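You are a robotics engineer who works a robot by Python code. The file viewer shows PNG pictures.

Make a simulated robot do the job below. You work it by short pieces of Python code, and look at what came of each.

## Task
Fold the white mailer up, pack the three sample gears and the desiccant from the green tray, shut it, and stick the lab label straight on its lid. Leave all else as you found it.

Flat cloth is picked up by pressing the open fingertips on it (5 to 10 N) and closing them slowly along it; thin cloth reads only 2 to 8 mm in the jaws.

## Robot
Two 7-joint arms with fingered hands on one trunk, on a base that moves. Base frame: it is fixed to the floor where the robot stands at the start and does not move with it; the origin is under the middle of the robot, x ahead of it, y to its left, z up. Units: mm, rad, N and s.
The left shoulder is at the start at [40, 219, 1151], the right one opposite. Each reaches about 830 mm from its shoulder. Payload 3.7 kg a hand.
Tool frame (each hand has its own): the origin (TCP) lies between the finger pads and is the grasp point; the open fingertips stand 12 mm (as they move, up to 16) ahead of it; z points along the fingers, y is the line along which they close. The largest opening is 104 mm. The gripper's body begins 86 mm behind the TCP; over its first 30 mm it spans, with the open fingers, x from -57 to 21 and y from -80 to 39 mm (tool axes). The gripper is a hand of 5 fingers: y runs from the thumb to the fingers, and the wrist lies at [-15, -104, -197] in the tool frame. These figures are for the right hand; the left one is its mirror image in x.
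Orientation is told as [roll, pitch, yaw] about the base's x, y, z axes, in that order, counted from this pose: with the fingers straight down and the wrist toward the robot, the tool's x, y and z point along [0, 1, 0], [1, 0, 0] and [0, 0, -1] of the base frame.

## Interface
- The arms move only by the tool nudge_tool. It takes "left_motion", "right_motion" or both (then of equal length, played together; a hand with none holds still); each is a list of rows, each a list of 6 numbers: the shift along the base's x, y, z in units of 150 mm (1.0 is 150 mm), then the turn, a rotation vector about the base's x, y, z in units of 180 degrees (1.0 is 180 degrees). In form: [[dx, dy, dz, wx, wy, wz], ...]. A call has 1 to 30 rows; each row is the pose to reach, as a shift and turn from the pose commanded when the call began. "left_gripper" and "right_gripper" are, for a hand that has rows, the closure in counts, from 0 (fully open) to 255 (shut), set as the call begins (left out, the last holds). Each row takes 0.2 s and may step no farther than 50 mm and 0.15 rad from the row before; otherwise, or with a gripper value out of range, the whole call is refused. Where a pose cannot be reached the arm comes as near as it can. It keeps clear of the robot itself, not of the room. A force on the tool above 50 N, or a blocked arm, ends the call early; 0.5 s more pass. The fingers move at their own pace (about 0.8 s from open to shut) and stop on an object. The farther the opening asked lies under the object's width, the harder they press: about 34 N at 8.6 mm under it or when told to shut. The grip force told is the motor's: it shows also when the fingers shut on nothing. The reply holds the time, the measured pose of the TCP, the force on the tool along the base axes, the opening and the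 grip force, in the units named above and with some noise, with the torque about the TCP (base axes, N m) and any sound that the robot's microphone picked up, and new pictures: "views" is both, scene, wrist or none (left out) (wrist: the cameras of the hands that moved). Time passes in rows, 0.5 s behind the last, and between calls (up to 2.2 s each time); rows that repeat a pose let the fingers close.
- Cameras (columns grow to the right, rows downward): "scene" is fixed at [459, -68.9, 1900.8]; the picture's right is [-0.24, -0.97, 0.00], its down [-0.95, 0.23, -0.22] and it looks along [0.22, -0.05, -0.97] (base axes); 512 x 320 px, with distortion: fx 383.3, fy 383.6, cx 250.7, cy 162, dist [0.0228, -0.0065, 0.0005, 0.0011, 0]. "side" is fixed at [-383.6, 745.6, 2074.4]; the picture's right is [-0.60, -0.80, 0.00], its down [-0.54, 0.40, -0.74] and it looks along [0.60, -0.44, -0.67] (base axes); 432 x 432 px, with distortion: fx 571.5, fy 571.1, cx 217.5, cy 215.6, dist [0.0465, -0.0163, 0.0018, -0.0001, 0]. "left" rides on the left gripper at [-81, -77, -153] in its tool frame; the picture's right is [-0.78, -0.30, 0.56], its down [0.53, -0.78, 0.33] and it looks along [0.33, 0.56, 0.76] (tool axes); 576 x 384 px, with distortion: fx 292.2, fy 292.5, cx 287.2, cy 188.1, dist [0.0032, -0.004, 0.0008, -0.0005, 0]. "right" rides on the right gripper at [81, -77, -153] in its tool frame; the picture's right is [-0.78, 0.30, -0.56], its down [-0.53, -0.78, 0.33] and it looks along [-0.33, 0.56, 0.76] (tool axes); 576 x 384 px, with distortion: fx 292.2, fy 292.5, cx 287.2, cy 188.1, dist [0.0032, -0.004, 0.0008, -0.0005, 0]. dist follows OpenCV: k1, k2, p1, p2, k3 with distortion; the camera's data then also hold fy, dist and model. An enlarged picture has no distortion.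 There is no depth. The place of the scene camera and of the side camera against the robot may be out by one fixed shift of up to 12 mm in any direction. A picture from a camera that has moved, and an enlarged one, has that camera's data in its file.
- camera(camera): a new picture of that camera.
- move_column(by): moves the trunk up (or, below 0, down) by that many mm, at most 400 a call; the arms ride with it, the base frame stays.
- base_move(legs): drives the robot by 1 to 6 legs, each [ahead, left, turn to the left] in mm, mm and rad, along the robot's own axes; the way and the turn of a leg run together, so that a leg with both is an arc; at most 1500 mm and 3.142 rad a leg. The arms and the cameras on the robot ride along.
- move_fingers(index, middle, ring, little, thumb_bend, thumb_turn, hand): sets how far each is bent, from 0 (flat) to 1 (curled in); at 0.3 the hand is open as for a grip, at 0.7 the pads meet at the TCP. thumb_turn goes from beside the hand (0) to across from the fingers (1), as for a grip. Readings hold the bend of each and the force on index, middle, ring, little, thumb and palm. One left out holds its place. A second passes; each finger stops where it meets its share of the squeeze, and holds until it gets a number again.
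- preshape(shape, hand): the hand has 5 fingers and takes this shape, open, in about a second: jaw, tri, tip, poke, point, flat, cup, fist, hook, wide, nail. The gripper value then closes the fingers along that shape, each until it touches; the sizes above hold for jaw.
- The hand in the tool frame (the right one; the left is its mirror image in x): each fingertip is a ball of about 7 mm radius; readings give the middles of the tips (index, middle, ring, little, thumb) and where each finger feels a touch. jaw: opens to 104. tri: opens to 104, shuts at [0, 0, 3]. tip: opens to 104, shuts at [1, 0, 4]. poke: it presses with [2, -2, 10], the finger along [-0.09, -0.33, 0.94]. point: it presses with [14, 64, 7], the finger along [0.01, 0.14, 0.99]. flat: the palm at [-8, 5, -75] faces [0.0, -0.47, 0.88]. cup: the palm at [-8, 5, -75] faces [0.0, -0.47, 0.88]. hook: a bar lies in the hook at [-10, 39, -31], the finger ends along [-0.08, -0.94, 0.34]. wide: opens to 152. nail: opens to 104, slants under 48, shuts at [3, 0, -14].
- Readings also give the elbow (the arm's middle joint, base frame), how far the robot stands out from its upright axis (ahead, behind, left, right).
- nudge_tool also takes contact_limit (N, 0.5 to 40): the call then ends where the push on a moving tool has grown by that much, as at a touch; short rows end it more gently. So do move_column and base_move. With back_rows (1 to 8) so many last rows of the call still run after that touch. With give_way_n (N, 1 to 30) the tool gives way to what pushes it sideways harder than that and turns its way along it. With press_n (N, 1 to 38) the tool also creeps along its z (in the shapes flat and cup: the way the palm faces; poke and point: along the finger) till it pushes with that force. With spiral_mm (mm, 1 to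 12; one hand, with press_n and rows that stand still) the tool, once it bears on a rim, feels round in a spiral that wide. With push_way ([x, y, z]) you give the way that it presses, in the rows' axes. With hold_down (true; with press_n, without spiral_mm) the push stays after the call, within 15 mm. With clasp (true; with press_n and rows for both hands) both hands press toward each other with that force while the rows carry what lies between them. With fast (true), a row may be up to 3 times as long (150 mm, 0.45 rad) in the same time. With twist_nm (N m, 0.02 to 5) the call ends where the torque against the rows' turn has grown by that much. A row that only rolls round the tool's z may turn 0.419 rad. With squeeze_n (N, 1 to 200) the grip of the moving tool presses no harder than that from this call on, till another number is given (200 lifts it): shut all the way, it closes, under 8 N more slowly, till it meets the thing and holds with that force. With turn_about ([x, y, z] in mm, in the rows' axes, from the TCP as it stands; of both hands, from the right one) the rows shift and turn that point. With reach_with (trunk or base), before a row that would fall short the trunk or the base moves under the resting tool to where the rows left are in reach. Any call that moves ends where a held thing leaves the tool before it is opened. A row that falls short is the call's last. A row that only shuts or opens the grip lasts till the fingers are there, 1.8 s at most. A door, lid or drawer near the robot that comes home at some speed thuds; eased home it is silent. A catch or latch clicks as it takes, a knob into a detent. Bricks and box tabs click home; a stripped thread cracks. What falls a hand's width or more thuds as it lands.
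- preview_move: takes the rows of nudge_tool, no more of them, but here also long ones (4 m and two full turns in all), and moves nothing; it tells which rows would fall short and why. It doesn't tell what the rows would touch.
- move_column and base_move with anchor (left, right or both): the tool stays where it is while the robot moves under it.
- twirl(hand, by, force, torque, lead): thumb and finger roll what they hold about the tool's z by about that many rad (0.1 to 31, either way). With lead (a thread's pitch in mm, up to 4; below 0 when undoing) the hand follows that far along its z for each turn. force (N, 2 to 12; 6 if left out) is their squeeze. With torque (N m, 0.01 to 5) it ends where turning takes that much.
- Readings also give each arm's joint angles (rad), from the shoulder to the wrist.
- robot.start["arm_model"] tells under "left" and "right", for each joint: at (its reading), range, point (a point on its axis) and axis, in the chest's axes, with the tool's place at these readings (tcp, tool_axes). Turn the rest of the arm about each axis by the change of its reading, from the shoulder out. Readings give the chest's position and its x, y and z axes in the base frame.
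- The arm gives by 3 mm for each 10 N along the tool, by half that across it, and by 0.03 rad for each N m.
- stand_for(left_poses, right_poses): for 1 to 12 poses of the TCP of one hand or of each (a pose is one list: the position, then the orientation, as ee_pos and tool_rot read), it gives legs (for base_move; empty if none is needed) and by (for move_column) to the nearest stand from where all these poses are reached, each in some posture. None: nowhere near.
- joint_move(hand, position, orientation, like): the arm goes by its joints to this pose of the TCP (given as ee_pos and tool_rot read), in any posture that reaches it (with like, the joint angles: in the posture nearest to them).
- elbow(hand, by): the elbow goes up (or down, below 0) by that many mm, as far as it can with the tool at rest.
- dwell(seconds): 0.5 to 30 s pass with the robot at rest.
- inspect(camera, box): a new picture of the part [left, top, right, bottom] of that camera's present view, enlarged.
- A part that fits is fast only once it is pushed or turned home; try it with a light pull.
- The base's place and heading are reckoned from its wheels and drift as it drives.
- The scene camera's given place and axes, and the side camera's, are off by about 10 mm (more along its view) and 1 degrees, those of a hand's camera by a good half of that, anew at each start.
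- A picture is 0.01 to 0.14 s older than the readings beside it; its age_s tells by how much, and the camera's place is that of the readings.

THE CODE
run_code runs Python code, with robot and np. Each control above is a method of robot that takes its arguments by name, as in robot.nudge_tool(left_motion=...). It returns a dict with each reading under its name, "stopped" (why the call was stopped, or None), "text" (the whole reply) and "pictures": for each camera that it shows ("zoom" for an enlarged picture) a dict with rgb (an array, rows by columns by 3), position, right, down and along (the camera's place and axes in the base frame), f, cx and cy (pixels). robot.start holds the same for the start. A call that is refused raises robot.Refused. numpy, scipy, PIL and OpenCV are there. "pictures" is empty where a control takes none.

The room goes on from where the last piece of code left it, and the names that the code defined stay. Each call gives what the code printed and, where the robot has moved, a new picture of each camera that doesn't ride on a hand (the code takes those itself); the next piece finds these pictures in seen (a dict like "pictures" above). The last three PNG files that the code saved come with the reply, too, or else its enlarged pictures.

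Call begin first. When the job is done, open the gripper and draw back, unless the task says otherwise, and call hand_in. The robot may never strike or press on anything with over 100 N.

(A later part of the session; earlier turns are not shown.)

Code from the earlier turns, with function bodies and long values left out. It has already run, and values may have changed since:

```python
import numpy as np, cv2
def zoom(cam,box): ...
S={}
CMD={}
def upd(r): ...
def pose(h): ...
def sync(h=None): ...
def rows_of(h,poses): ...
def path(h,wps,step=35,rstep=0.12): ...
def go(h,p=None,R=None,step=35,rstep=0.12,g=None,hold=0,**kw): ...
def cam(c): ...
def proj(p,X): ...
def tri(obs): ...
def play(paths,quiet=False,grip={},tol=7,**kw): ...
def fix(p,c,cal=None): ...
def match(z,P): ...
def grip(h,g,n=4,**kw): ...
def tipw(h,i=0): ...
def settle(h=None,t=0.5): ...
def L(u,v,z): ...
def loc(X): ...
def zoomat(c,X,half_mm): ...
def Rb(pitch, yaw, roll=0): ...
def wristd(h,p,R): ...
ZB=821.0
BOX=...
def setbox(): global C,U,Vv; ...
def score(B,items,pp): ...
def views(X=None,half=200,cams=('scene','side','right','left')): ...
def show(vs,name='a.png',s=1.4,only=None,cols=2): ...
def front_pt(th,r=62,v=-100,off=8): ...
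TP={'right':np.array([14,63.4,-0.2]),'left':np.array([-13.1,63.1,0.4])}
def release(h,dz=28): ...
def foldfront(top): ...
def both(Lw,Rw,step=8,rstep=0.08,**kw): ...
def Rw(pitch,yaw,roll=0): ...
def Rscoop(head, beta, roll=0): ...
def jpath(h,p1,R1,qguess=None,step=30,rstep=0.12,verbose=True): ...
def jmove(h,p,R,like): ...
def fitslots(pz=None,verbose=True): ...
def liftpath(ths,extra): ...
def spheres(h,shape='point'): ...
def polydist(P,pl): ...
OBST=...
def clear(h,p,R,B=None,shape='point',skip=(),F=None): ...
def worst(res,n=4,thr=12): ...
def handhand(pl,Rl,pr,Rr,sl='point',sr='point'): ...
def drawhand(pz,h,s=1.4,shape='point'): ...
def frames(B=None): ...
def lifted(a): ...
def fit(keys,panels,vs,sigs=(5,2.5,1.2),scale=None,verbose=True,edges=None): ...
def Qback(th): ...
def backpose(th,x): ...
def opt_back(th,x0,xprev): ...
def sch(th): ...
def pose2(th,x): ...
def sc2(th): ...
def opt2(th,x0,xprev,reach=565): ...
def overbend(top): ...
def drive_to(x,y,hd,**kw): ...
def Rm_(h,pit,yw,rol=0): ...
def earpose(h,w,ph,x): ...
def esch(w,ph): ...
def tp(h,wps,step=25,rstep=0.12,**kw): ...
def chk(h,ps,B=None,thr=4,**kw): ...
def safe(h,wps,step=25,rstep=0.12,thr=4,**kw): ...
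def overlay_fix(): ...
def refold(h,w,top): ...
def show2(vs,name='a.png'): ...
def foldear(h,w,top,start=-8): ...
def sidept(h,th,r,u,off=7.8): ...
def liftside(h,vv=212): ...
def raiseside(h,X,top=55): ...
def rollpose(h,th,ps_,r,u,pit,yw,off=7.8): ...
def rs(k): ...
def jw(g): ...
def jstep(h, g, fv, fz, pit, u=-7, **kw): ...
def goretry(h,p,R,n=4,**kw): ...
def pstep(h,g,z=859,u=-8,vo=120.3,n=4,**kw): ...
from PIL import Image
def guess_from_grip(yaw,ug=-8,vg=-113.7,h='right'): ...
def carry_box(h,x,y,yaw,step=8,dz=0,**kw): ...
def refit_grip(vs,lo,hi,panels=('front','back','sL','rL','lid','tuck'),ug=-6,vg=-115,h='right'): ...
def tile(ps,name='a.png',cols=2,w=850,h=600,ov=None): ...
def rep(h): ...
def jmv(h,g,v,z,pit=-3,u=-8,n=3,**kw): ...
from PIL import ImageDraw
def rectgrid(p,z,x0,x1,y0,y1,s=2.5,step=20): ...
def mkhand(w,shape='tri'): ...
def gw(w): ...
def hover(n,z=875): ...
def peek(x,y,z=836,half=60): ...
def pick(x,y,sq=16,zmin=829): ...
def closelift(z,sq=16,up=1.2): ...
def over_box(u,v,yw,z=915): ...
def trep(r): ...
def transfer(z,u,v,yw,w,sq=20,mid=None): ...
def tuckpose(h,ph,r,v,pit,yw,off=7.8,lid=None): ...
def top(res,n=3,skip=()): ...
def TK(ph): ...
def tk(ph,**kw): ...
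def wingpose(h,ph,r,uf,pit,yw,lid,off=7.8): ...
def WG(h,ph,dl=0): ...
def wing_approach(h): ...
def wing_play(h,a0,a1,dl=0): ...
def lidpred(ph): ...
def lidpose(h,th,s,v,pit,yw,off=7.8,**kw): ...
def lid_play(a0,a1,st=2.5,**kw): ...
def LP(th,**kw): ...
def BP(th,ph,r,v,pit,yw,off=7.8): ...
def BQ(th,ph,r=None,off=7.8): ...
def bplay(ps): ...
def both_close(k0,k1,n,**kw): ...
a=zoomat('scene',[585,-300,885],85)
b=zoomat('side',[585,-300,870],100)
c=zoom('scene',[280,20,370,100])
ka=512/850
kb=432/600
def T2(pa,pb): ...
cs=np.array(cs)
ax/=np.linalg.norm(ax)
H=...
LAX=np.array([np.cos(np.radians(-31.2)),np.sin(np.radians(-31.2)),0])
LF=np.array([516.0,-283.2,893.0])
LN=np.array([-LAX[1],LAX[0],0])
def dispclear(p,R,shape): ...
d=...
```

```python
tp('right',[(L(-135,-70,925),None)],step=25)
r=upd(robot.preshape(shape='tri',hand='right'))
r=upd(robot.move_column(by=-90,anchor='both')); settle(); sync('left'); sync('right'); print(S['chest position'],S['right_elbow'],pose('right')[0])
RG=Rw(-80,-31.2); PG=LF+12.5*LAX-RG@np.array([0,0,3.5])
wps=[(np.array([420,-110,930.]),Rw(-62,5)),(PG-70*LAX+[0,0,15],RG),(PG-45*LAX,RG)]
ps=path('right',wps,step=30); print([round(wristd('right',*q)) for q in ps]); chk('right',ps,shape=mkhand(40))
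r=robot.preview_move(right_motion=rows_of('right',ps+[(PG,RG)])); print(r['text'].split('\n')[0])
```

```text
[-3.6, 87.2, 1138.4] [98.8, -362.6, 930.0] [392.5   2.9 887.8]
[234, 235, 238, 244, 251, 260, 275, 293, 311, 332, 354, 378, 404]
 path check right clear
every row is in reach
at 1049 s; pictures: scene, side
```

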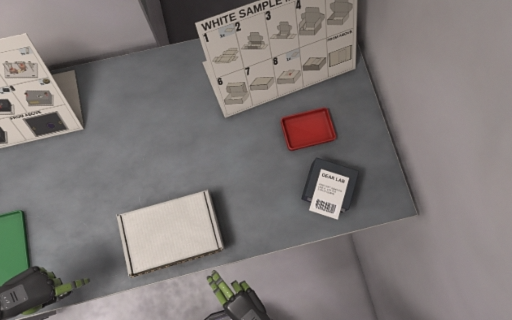

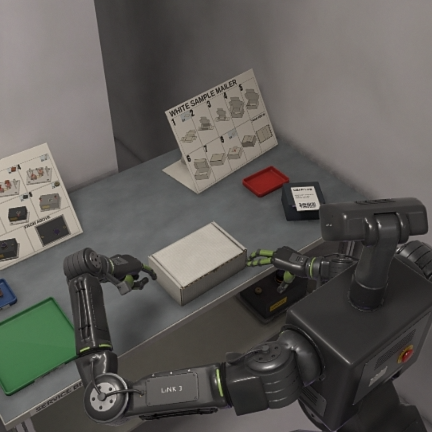

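```python
r=play({'right':ps},grip={'right':gw(30)},squeeze_n=8); settle('right'); print(S['right_elbow'],S['right_fingertips'])
def draw_pts(vs,polys,pts=(),name='a.png',w=850,h=600):
    out=[]
    for v in vs:
        im=Image.fromarray(v['rgb']); s=min(w/im.size[0],h/im.size[1]); im=im.resize((int(im.size[0]*s),int(im.size[1]*s)),Image.LANCZOS); d=ImageDraw.Draw(im)
        for P_,col in polys:
            q=(proj(v,np.array(P_))+0.5)*s; d.line([tuple(x) for x in q]+[tuple(q[0])],fill=col)
        for X in pts:
            q=(proj(v,np.array(X))[0]+0.5)*s; d.ellipse([q[0]-4,q[1]-4,q[0]+4,q[1]+4],outline='yellow')
        out.append({'rgb':np.array(im)})
    tile(out,name,w=w,h=h)
LC=[LF+114*LAX+38.2*LN,LF+114*LAX-38.2*LN,LF-38.2*LN,LF+38.2*LN]
vr=fix(cam('right'),'right'); vs=[zoomat('scene',LF,100),zoomat('side',LF,100),vr]
draw_pts(vs,[(LC,'red')],[tipw('right',i) for i in (0,1,4)])
```

```text
t=1054.1 stopped=None
 right p=[484.5, -261.6, 894.7] rpy=[-0.01, -1.399, -0.531] F=[-0.7, 0.3, -0.1] w=31.9 g=0.2 ff=[0.1, 0.1, 0.0, 0.0, 0.0, 0.0]
  | right joints allow a turn about the tool's z of: [1.745, -3.84]
[17.3, -261.7, 850.2] [[8.1, 21.8, 4.1], [-8.8, 21.8, 4.1], [-24.4, -7.9, -55.4], [-35.9, -7.9, -60.8], [-0.3, -22.8, 3.2]]
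at 1055 s; pictures: scene, side, a.png
```

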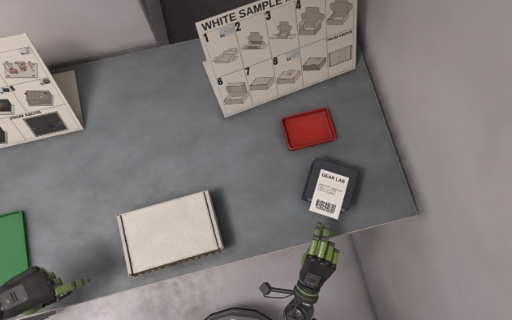

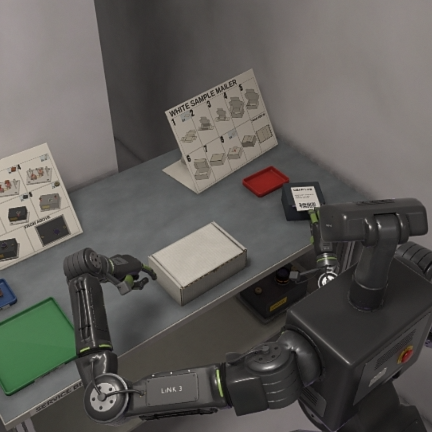

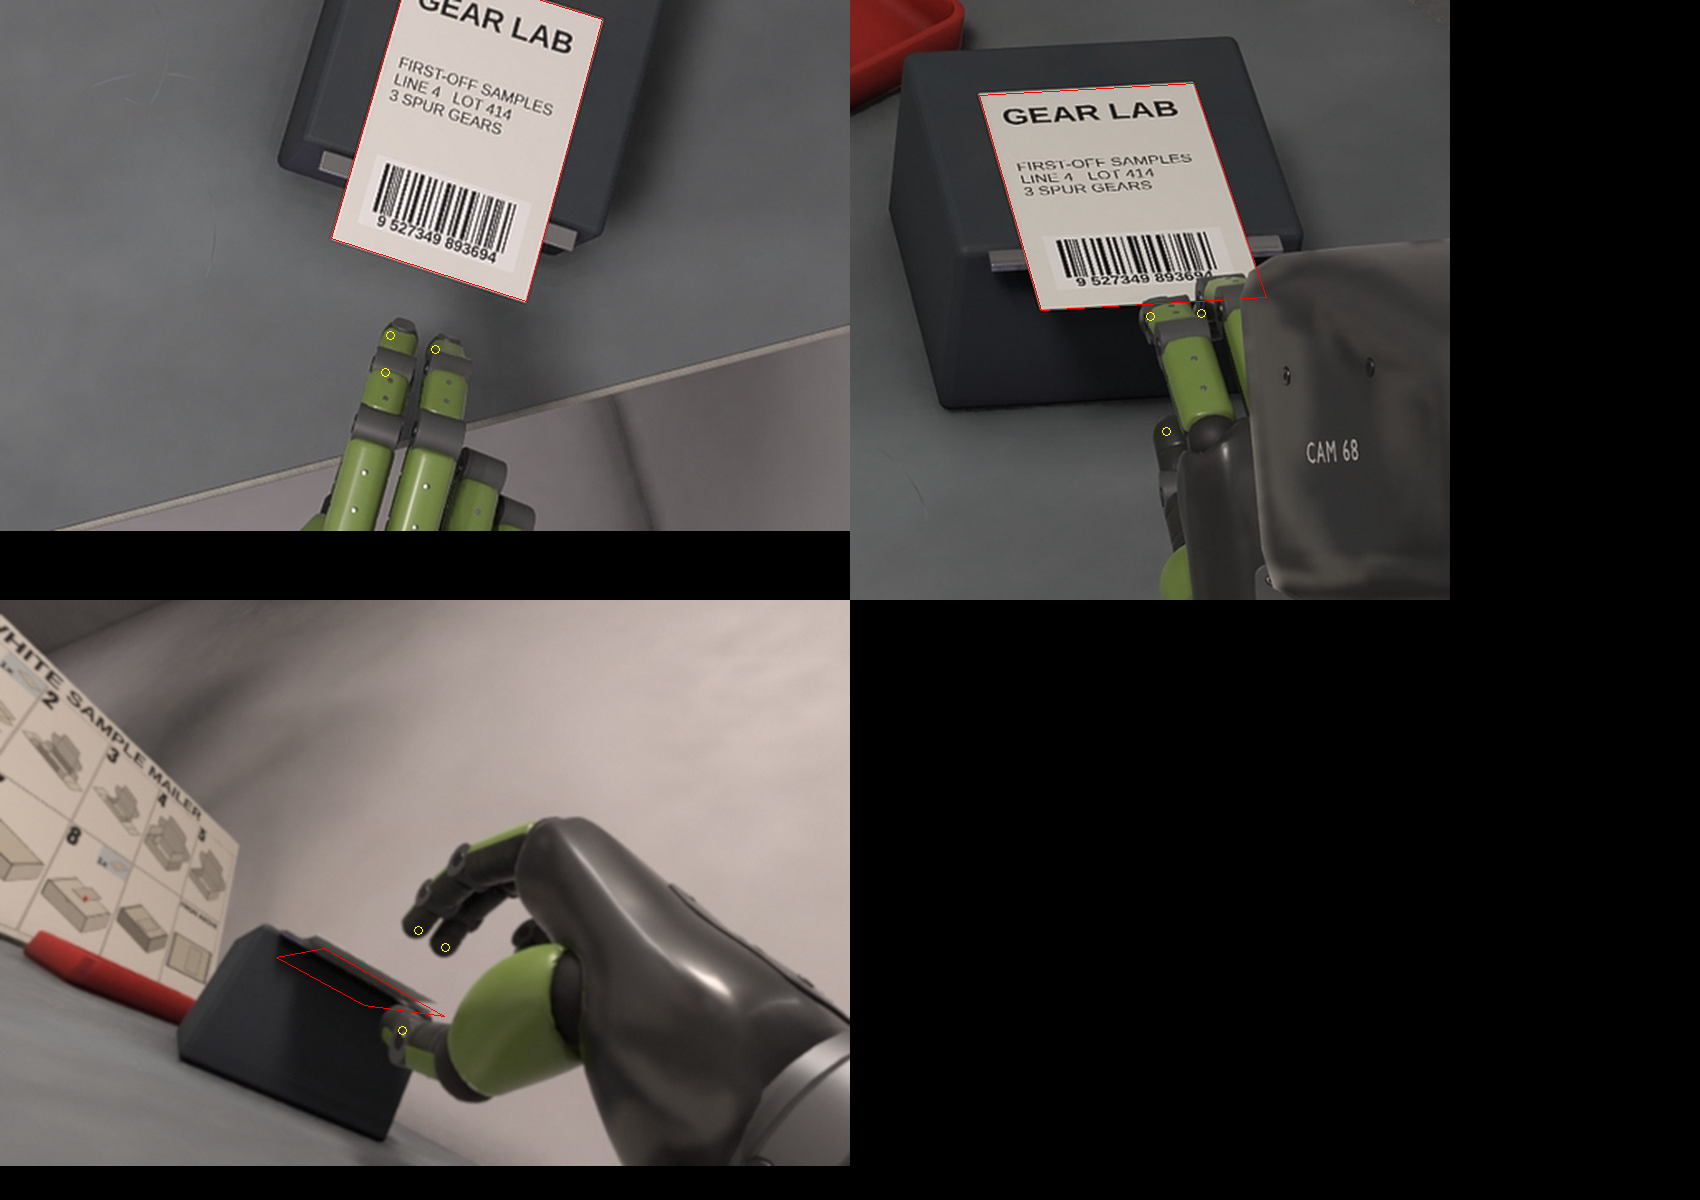

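```python
go('right',PG+[0,0,3.5]+2.5*LN-2*LAX,RG,step=6,quiet=True); settle('right'); print(pose('right')[0],S['right_finger forces'])
vr=zoomat('right',LF+10*LAX,45); vs=[zoomat('scene',LF+10*LAX,55),zoomat('side',LF+10*LAX,55),vr]
draw_pts(vs,[(LC,'red')],[tipw('right',i) for i in (0,1,4)]); print([tipw('right',i).round(1) for i in (0,1,4)])
```

```text
[ 522.7 -286.8  895.8] [0.0, 0.1, 0.0, 0.1, 0.1, 0.0]
[array([ 533.6, -283.9,  916.5]), array([ 524.9, -298.3,  916.6]), array([ 521.8, -286.7,  872.8])]
at 1057 s; pictures: scene, side, a.png
```

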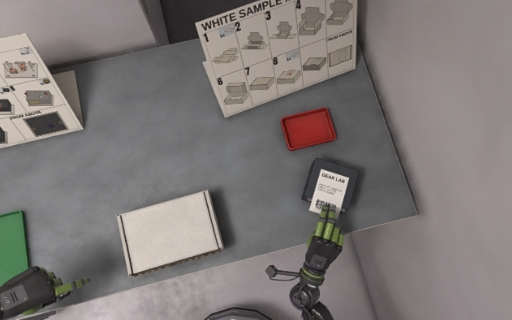

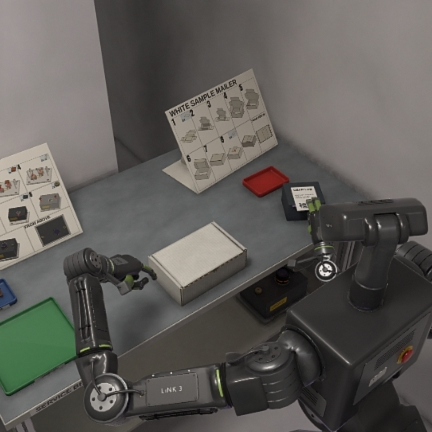

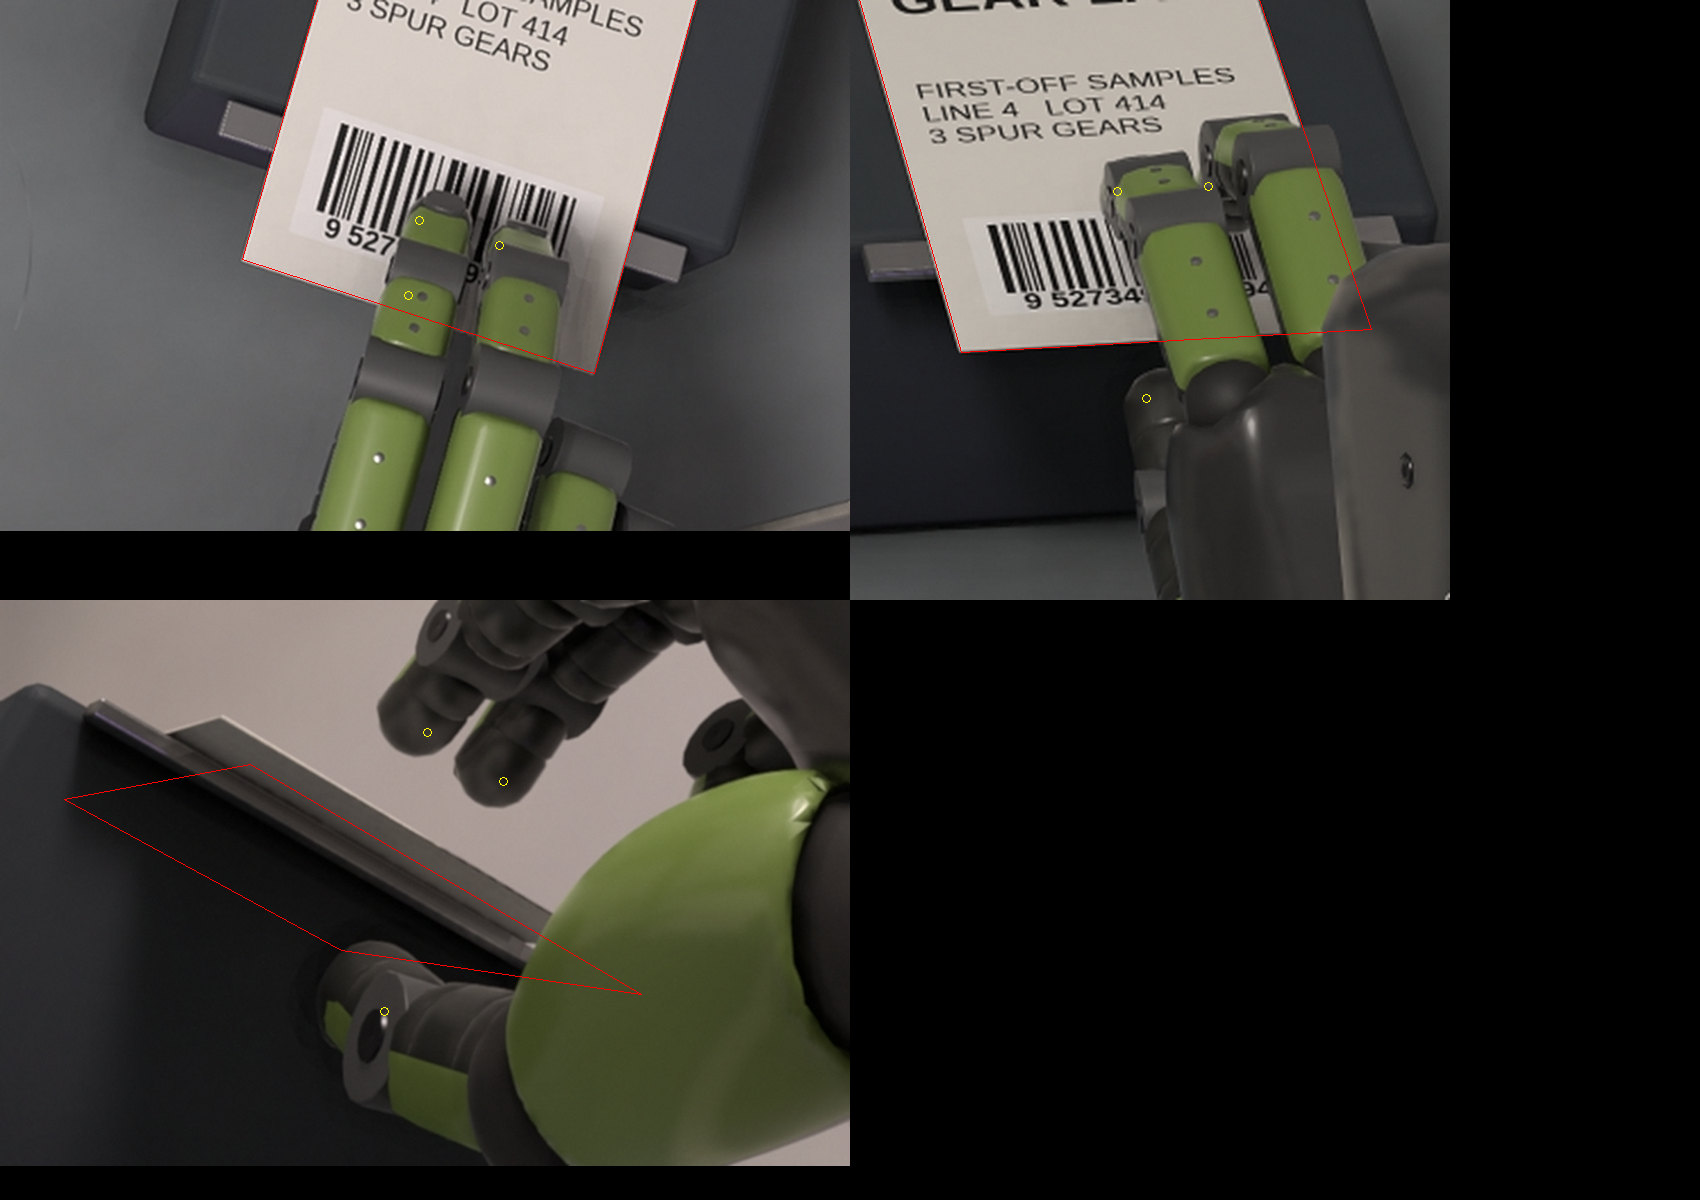

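```python
p=PG+[0,0,5]+6*LN-2.5*LAX
go('right',p,RG,step=3,quiet=True)
def rrep(r): print('  w',S['right_width'],'gf',S['right_grip_force'],'ff',S['right_finger forces'],'touch',r.get('right_touch'),'F',S['right_ft_force'],'heard',r.get('heard'),'p',pose('right')[0])
r=grip('right',gw(12),n=4); rrep(r)
v1=zoomat('right',LF+10*LAX,45)
r=grip('right',255,n=7,squeeze_n=8); rrep(r); print(S['right_fingertips'])
vs=[zoomat('scene',LF+45*LAX,85),zoomat('side',LF+45*LAX,85),v1,zoomat('right',LF+10*LAX,45)]
draw_pts(vs,[(LC,'red')])
```

```text
w 14.8 gf 0.1 ff [0.0, 0.0, 0.0, 0.0, 0.0, 0.0] touch None F [-0.5, -0.8, -0.2] heard None p [ 525.2 -282.5  898.8]
  w 0.1 gf 8.3 ff [2.9, 3.4, 0.0, 0.0, 5.9, 0.1] touch [[8.6, -1.3, 3.6], [-8.5, -0.4, 4.3], None, None, [0.9, -0.6, 1.4]] F [-0.5, -0.4, 0.1] heard None p [ 525.1 -282.5  898.9]
[[9.5, 5.1, 3.2], [-8.6, 4.6, 2.1], [-25.3, -6.5, -65.7], [-36.2, -6.4, -70.1], [-0.8, -6.6, 2.3]]
at 1062 s; pictures: scene, side, a.png
```

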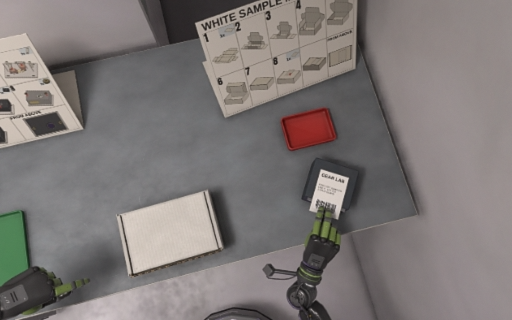

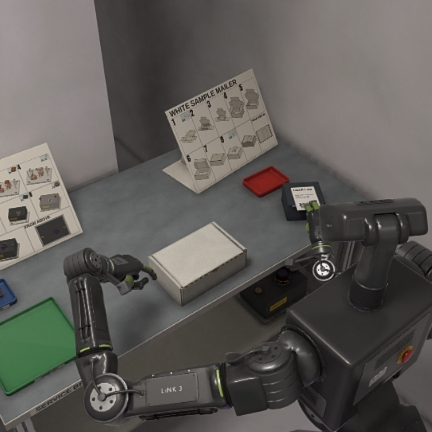

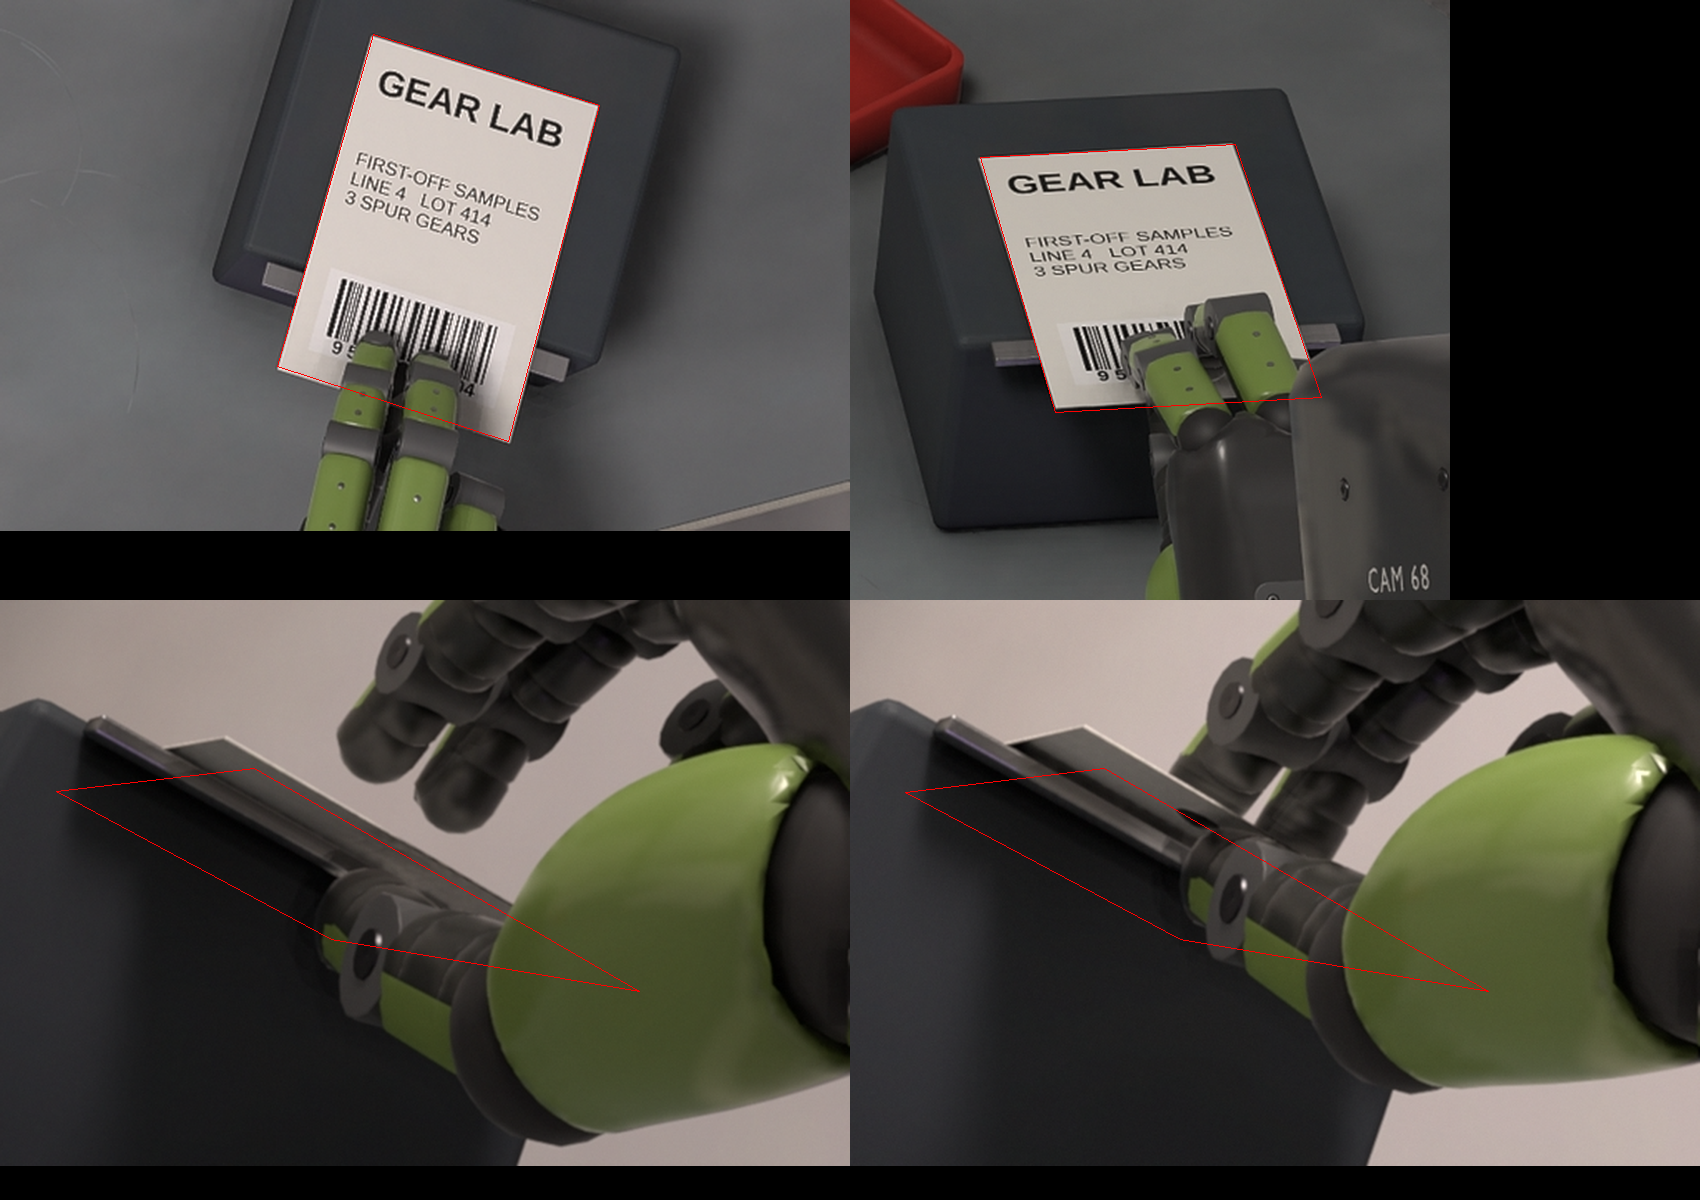

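```python
p0r=CMD['right'][0].copy()
r=go('right',p0r+[0,0,14]-1*LAX,step=2,quiet=True); rrep(r)
vA=[zoomat('side',LF+45*LAX,85),zoomat('right',LF+40*LAX,70)]
r=go('right',p0r+[0,0,42]-4*LAX,step=4,quiet=True); rrep(r)
vB=[zoomat('side',LF+45*LAX+[0,0,20],85),zoomat('right',LF+40*LAX+[0,0,20],70)]
draw_pts(vA+vB,[(LC,'red')])
```

```text
w 0.1 gf 7.2 ff [3.1, 2.9, 0.0, 0.0, 5.9, 0.1] touch [[8.9, -0.9, 2.2], [-9.1, -1.2, 3.1], None, None, [0.1, -1.6, 1.9]] F [-0.1, -0.6, -0.1] heard None p [ 523.8 -282.3  913.6]
  w 0.5 gf 8.1 ff [2.8, 3.2, 0.0, 0.0, 6.2, 0.1] touch [[8.9, -1.4, 3.3], [-8.3, -1.2, 3.1], None, None, [0.4, -0.4, 1.6]] F [-0.6, -0.1, 0.0] heard None p [ 522.7 -278.4  939.9]
at 1067 s; pictures: scene, side, a.png
```

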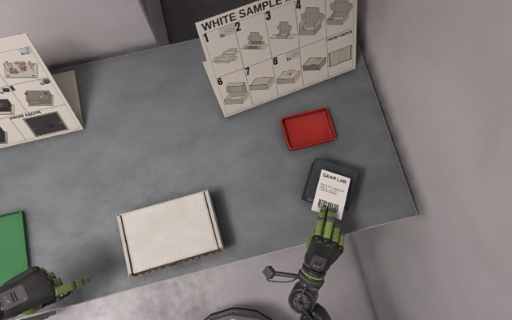

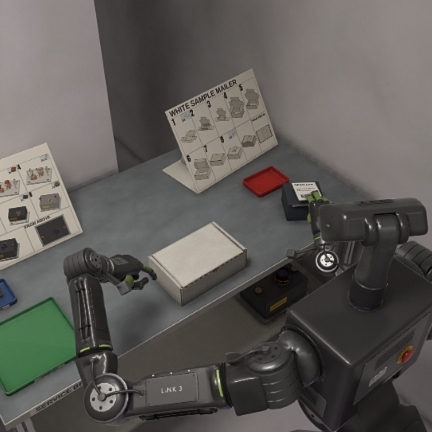

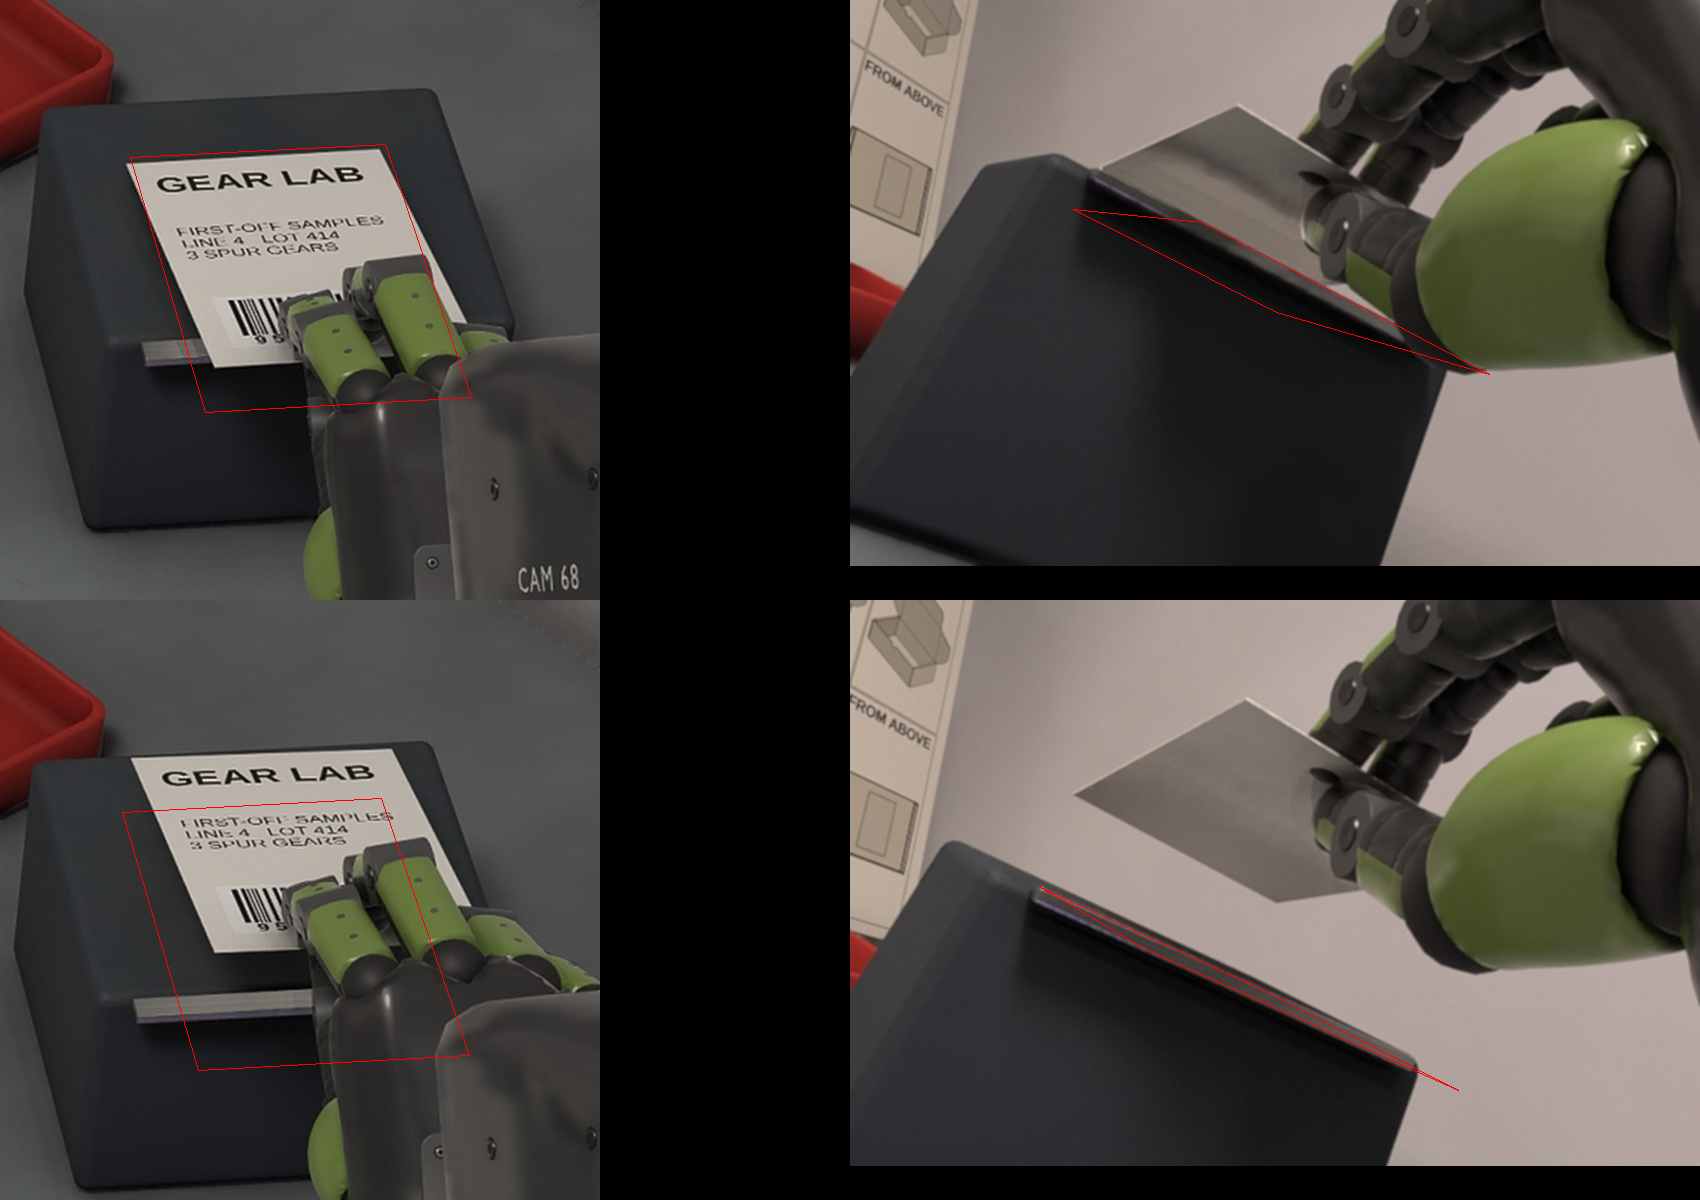

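```python
BOX.update(x=560.6,y=111.0,yaw=2.5,lid=91,tuck=86); setbox()
wps=[(np.array([512,-260,965.]),Rw(-78,-28)),(L(-50,-150,968),Rb(-77,-10)),(L(-47,-20,965),Rb(-76,0))]
ps=path('right',wps,step=25); print([round(wristd('right',*q)) for q in ps[::2]]); chk('right',ps,shape=mkhand(0))
print(robot.preview_move(right_motion=rows_of('right',ps))['text'].split('\n')[0])
r=play({'right':ps},quiet=True); settle('right'); rrep(r)
a=zoomat('scene',L(0,0,910),115); b=zoomat('side',L(0,0,910),135); c=fix(cam('left'),'left'); d=fix(cam('right'),'right')
tile([a,b,c,d],w=1000,h=800)
```

```text
[378, 357, 351, 349, 352, 357, 366, 377, 391]
 path check right clear
every row is in reach
  w 0.0 gf 8.7 ff [2.9, 3.0, 0.0, 0.0, 5.8, 0.0] touch [[8.9, -1.5, 3.0], [-9.0, -1.5, 3.0], None, None, [-0.3, -0.6, 3.3]] F [-0.1, 0.1, 0.0] heard None p [513.3  87.1 964.4]
at 1072 s; pictures: scene, side, a.png
```

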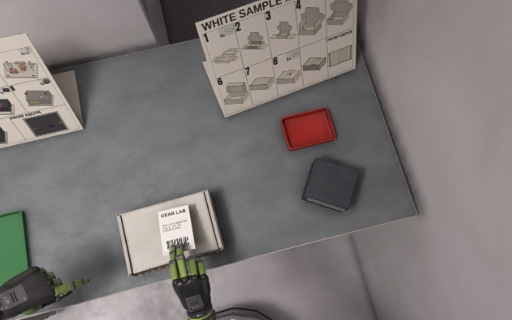

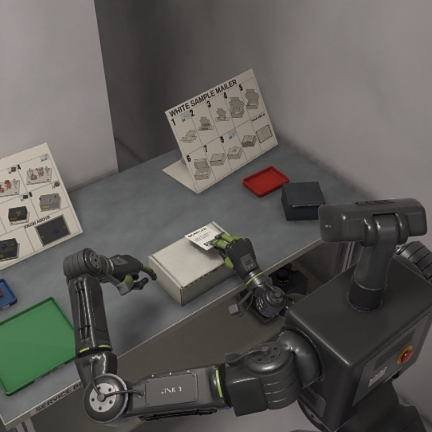

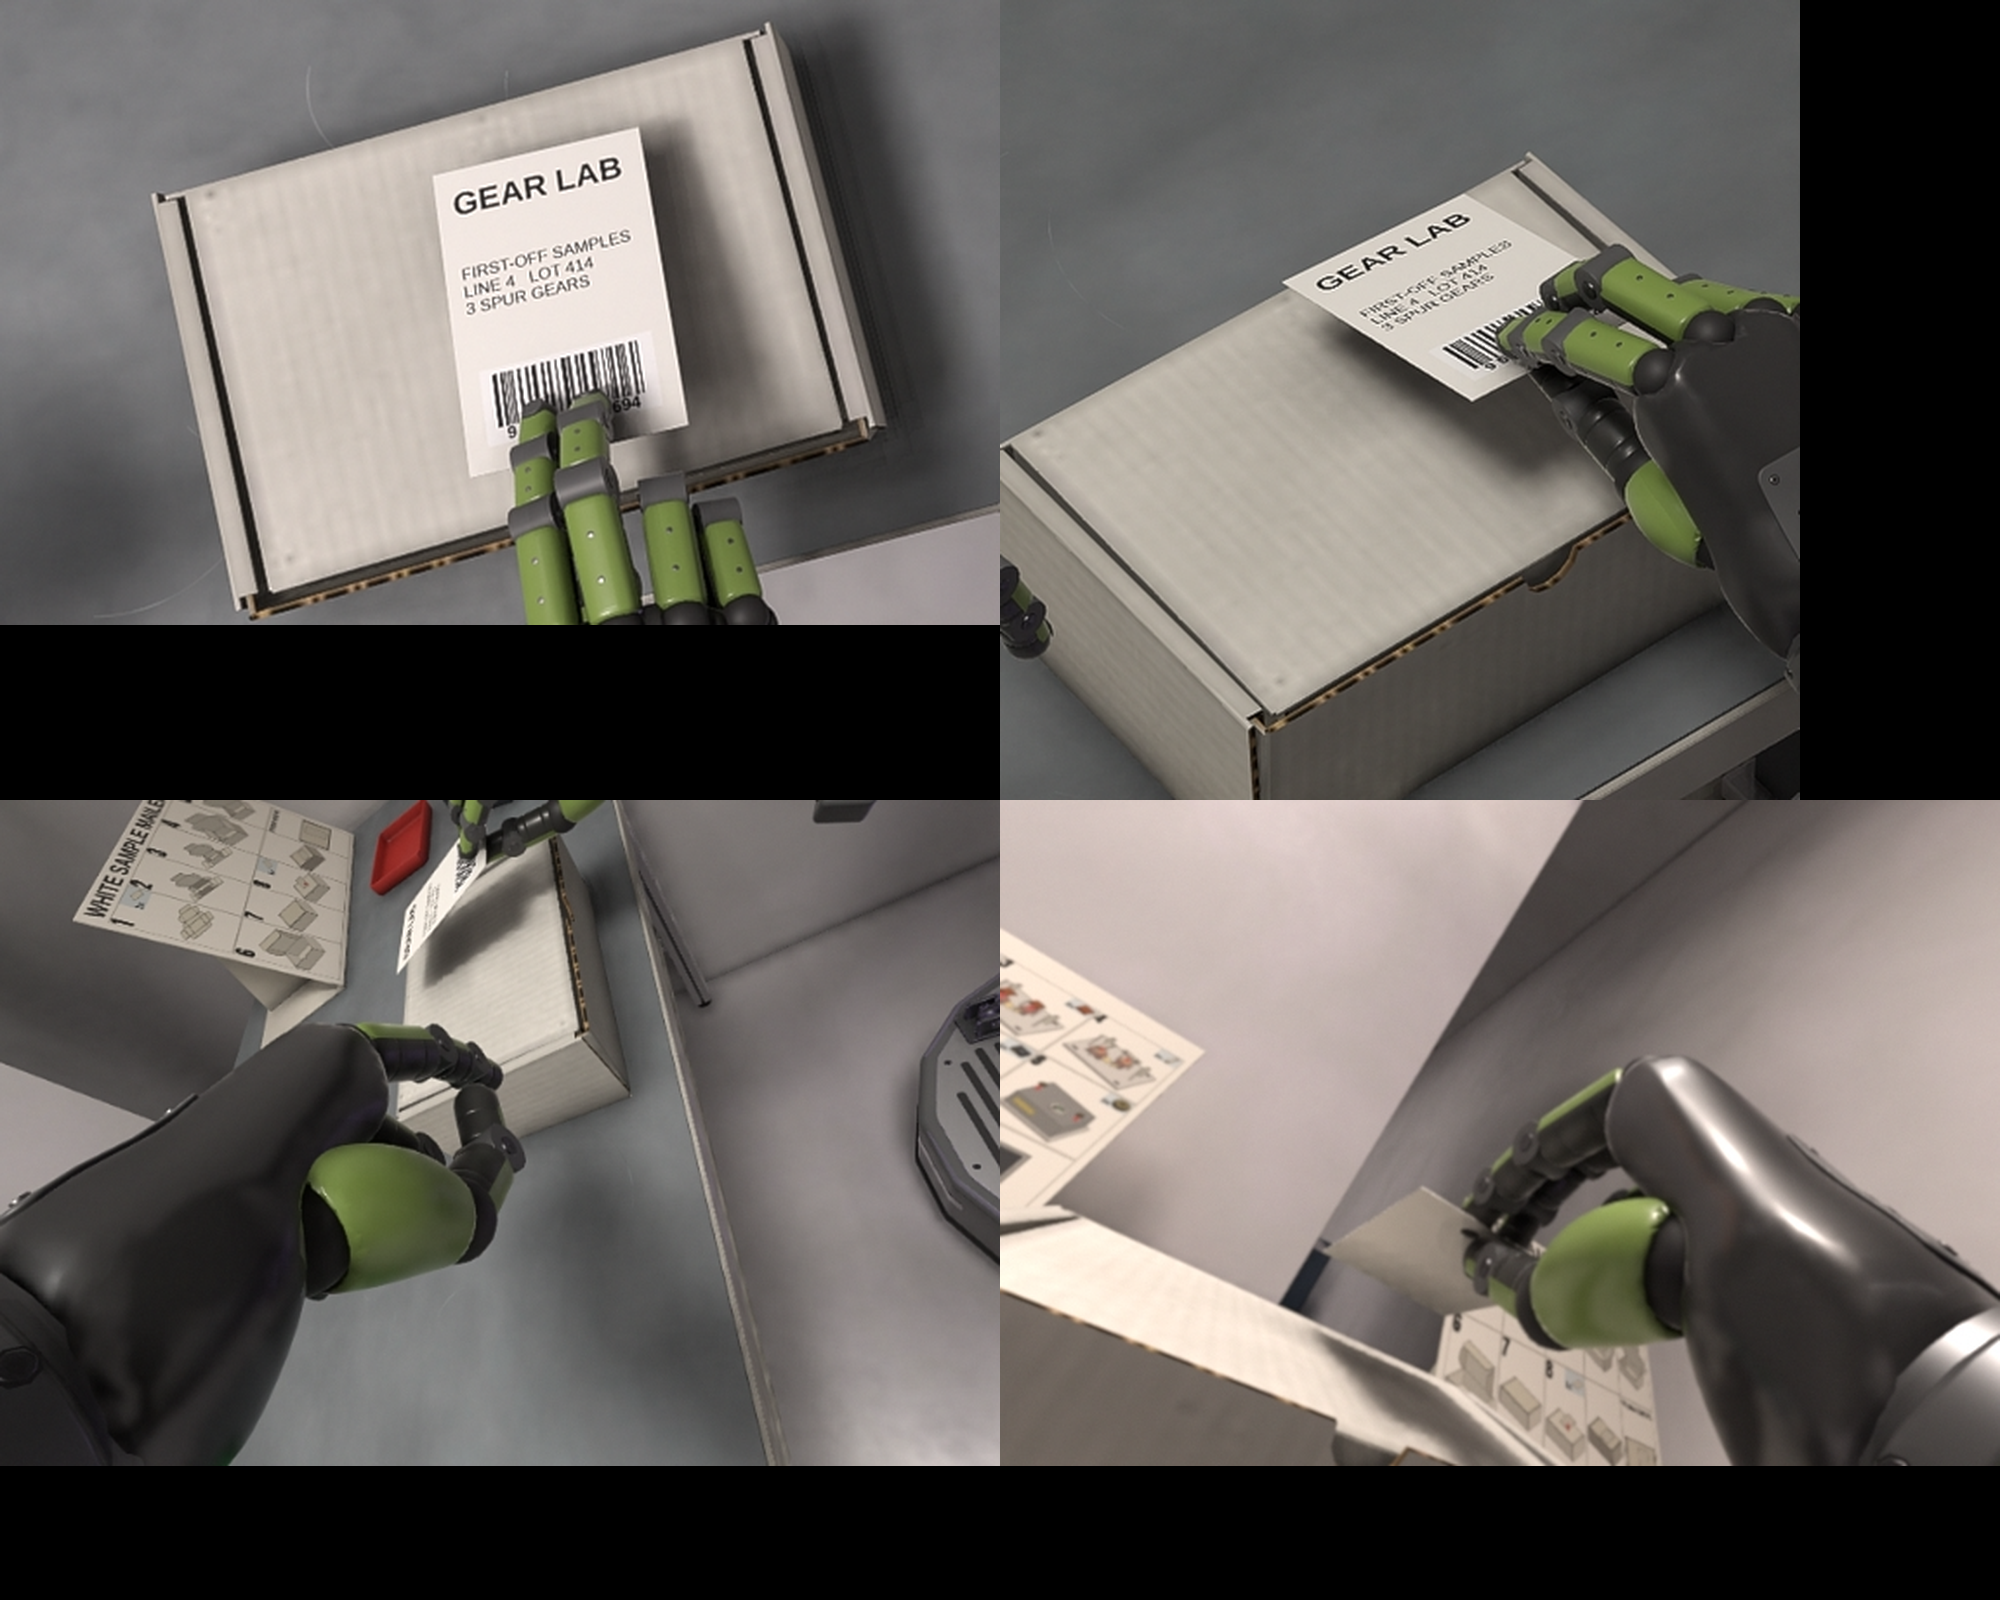

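```python
import inspect as _i
print(TP, ZB)
a=zoomat('scene',L(0,0,915),125); b=zoomat('side',L(0,0,915),140)
print(a['rgb'].shape,b['rgb'].shape)
Image.fromarray(a['rgb']).resize((1536,960),Image.LANCZOS).save('a.png')
Image.fromarray(b['rgb']).resize((1296,1296),Image.LANCZOS).save('b.png')
```

```text
{'right': array([14. , 63.4, -0.2]), 'left': array([-13.1,  63.1,   0.4])} 821.0
(320, 512, 3) (432, 432, 3)
at 1072 s; pictures: a.png, b.png
```

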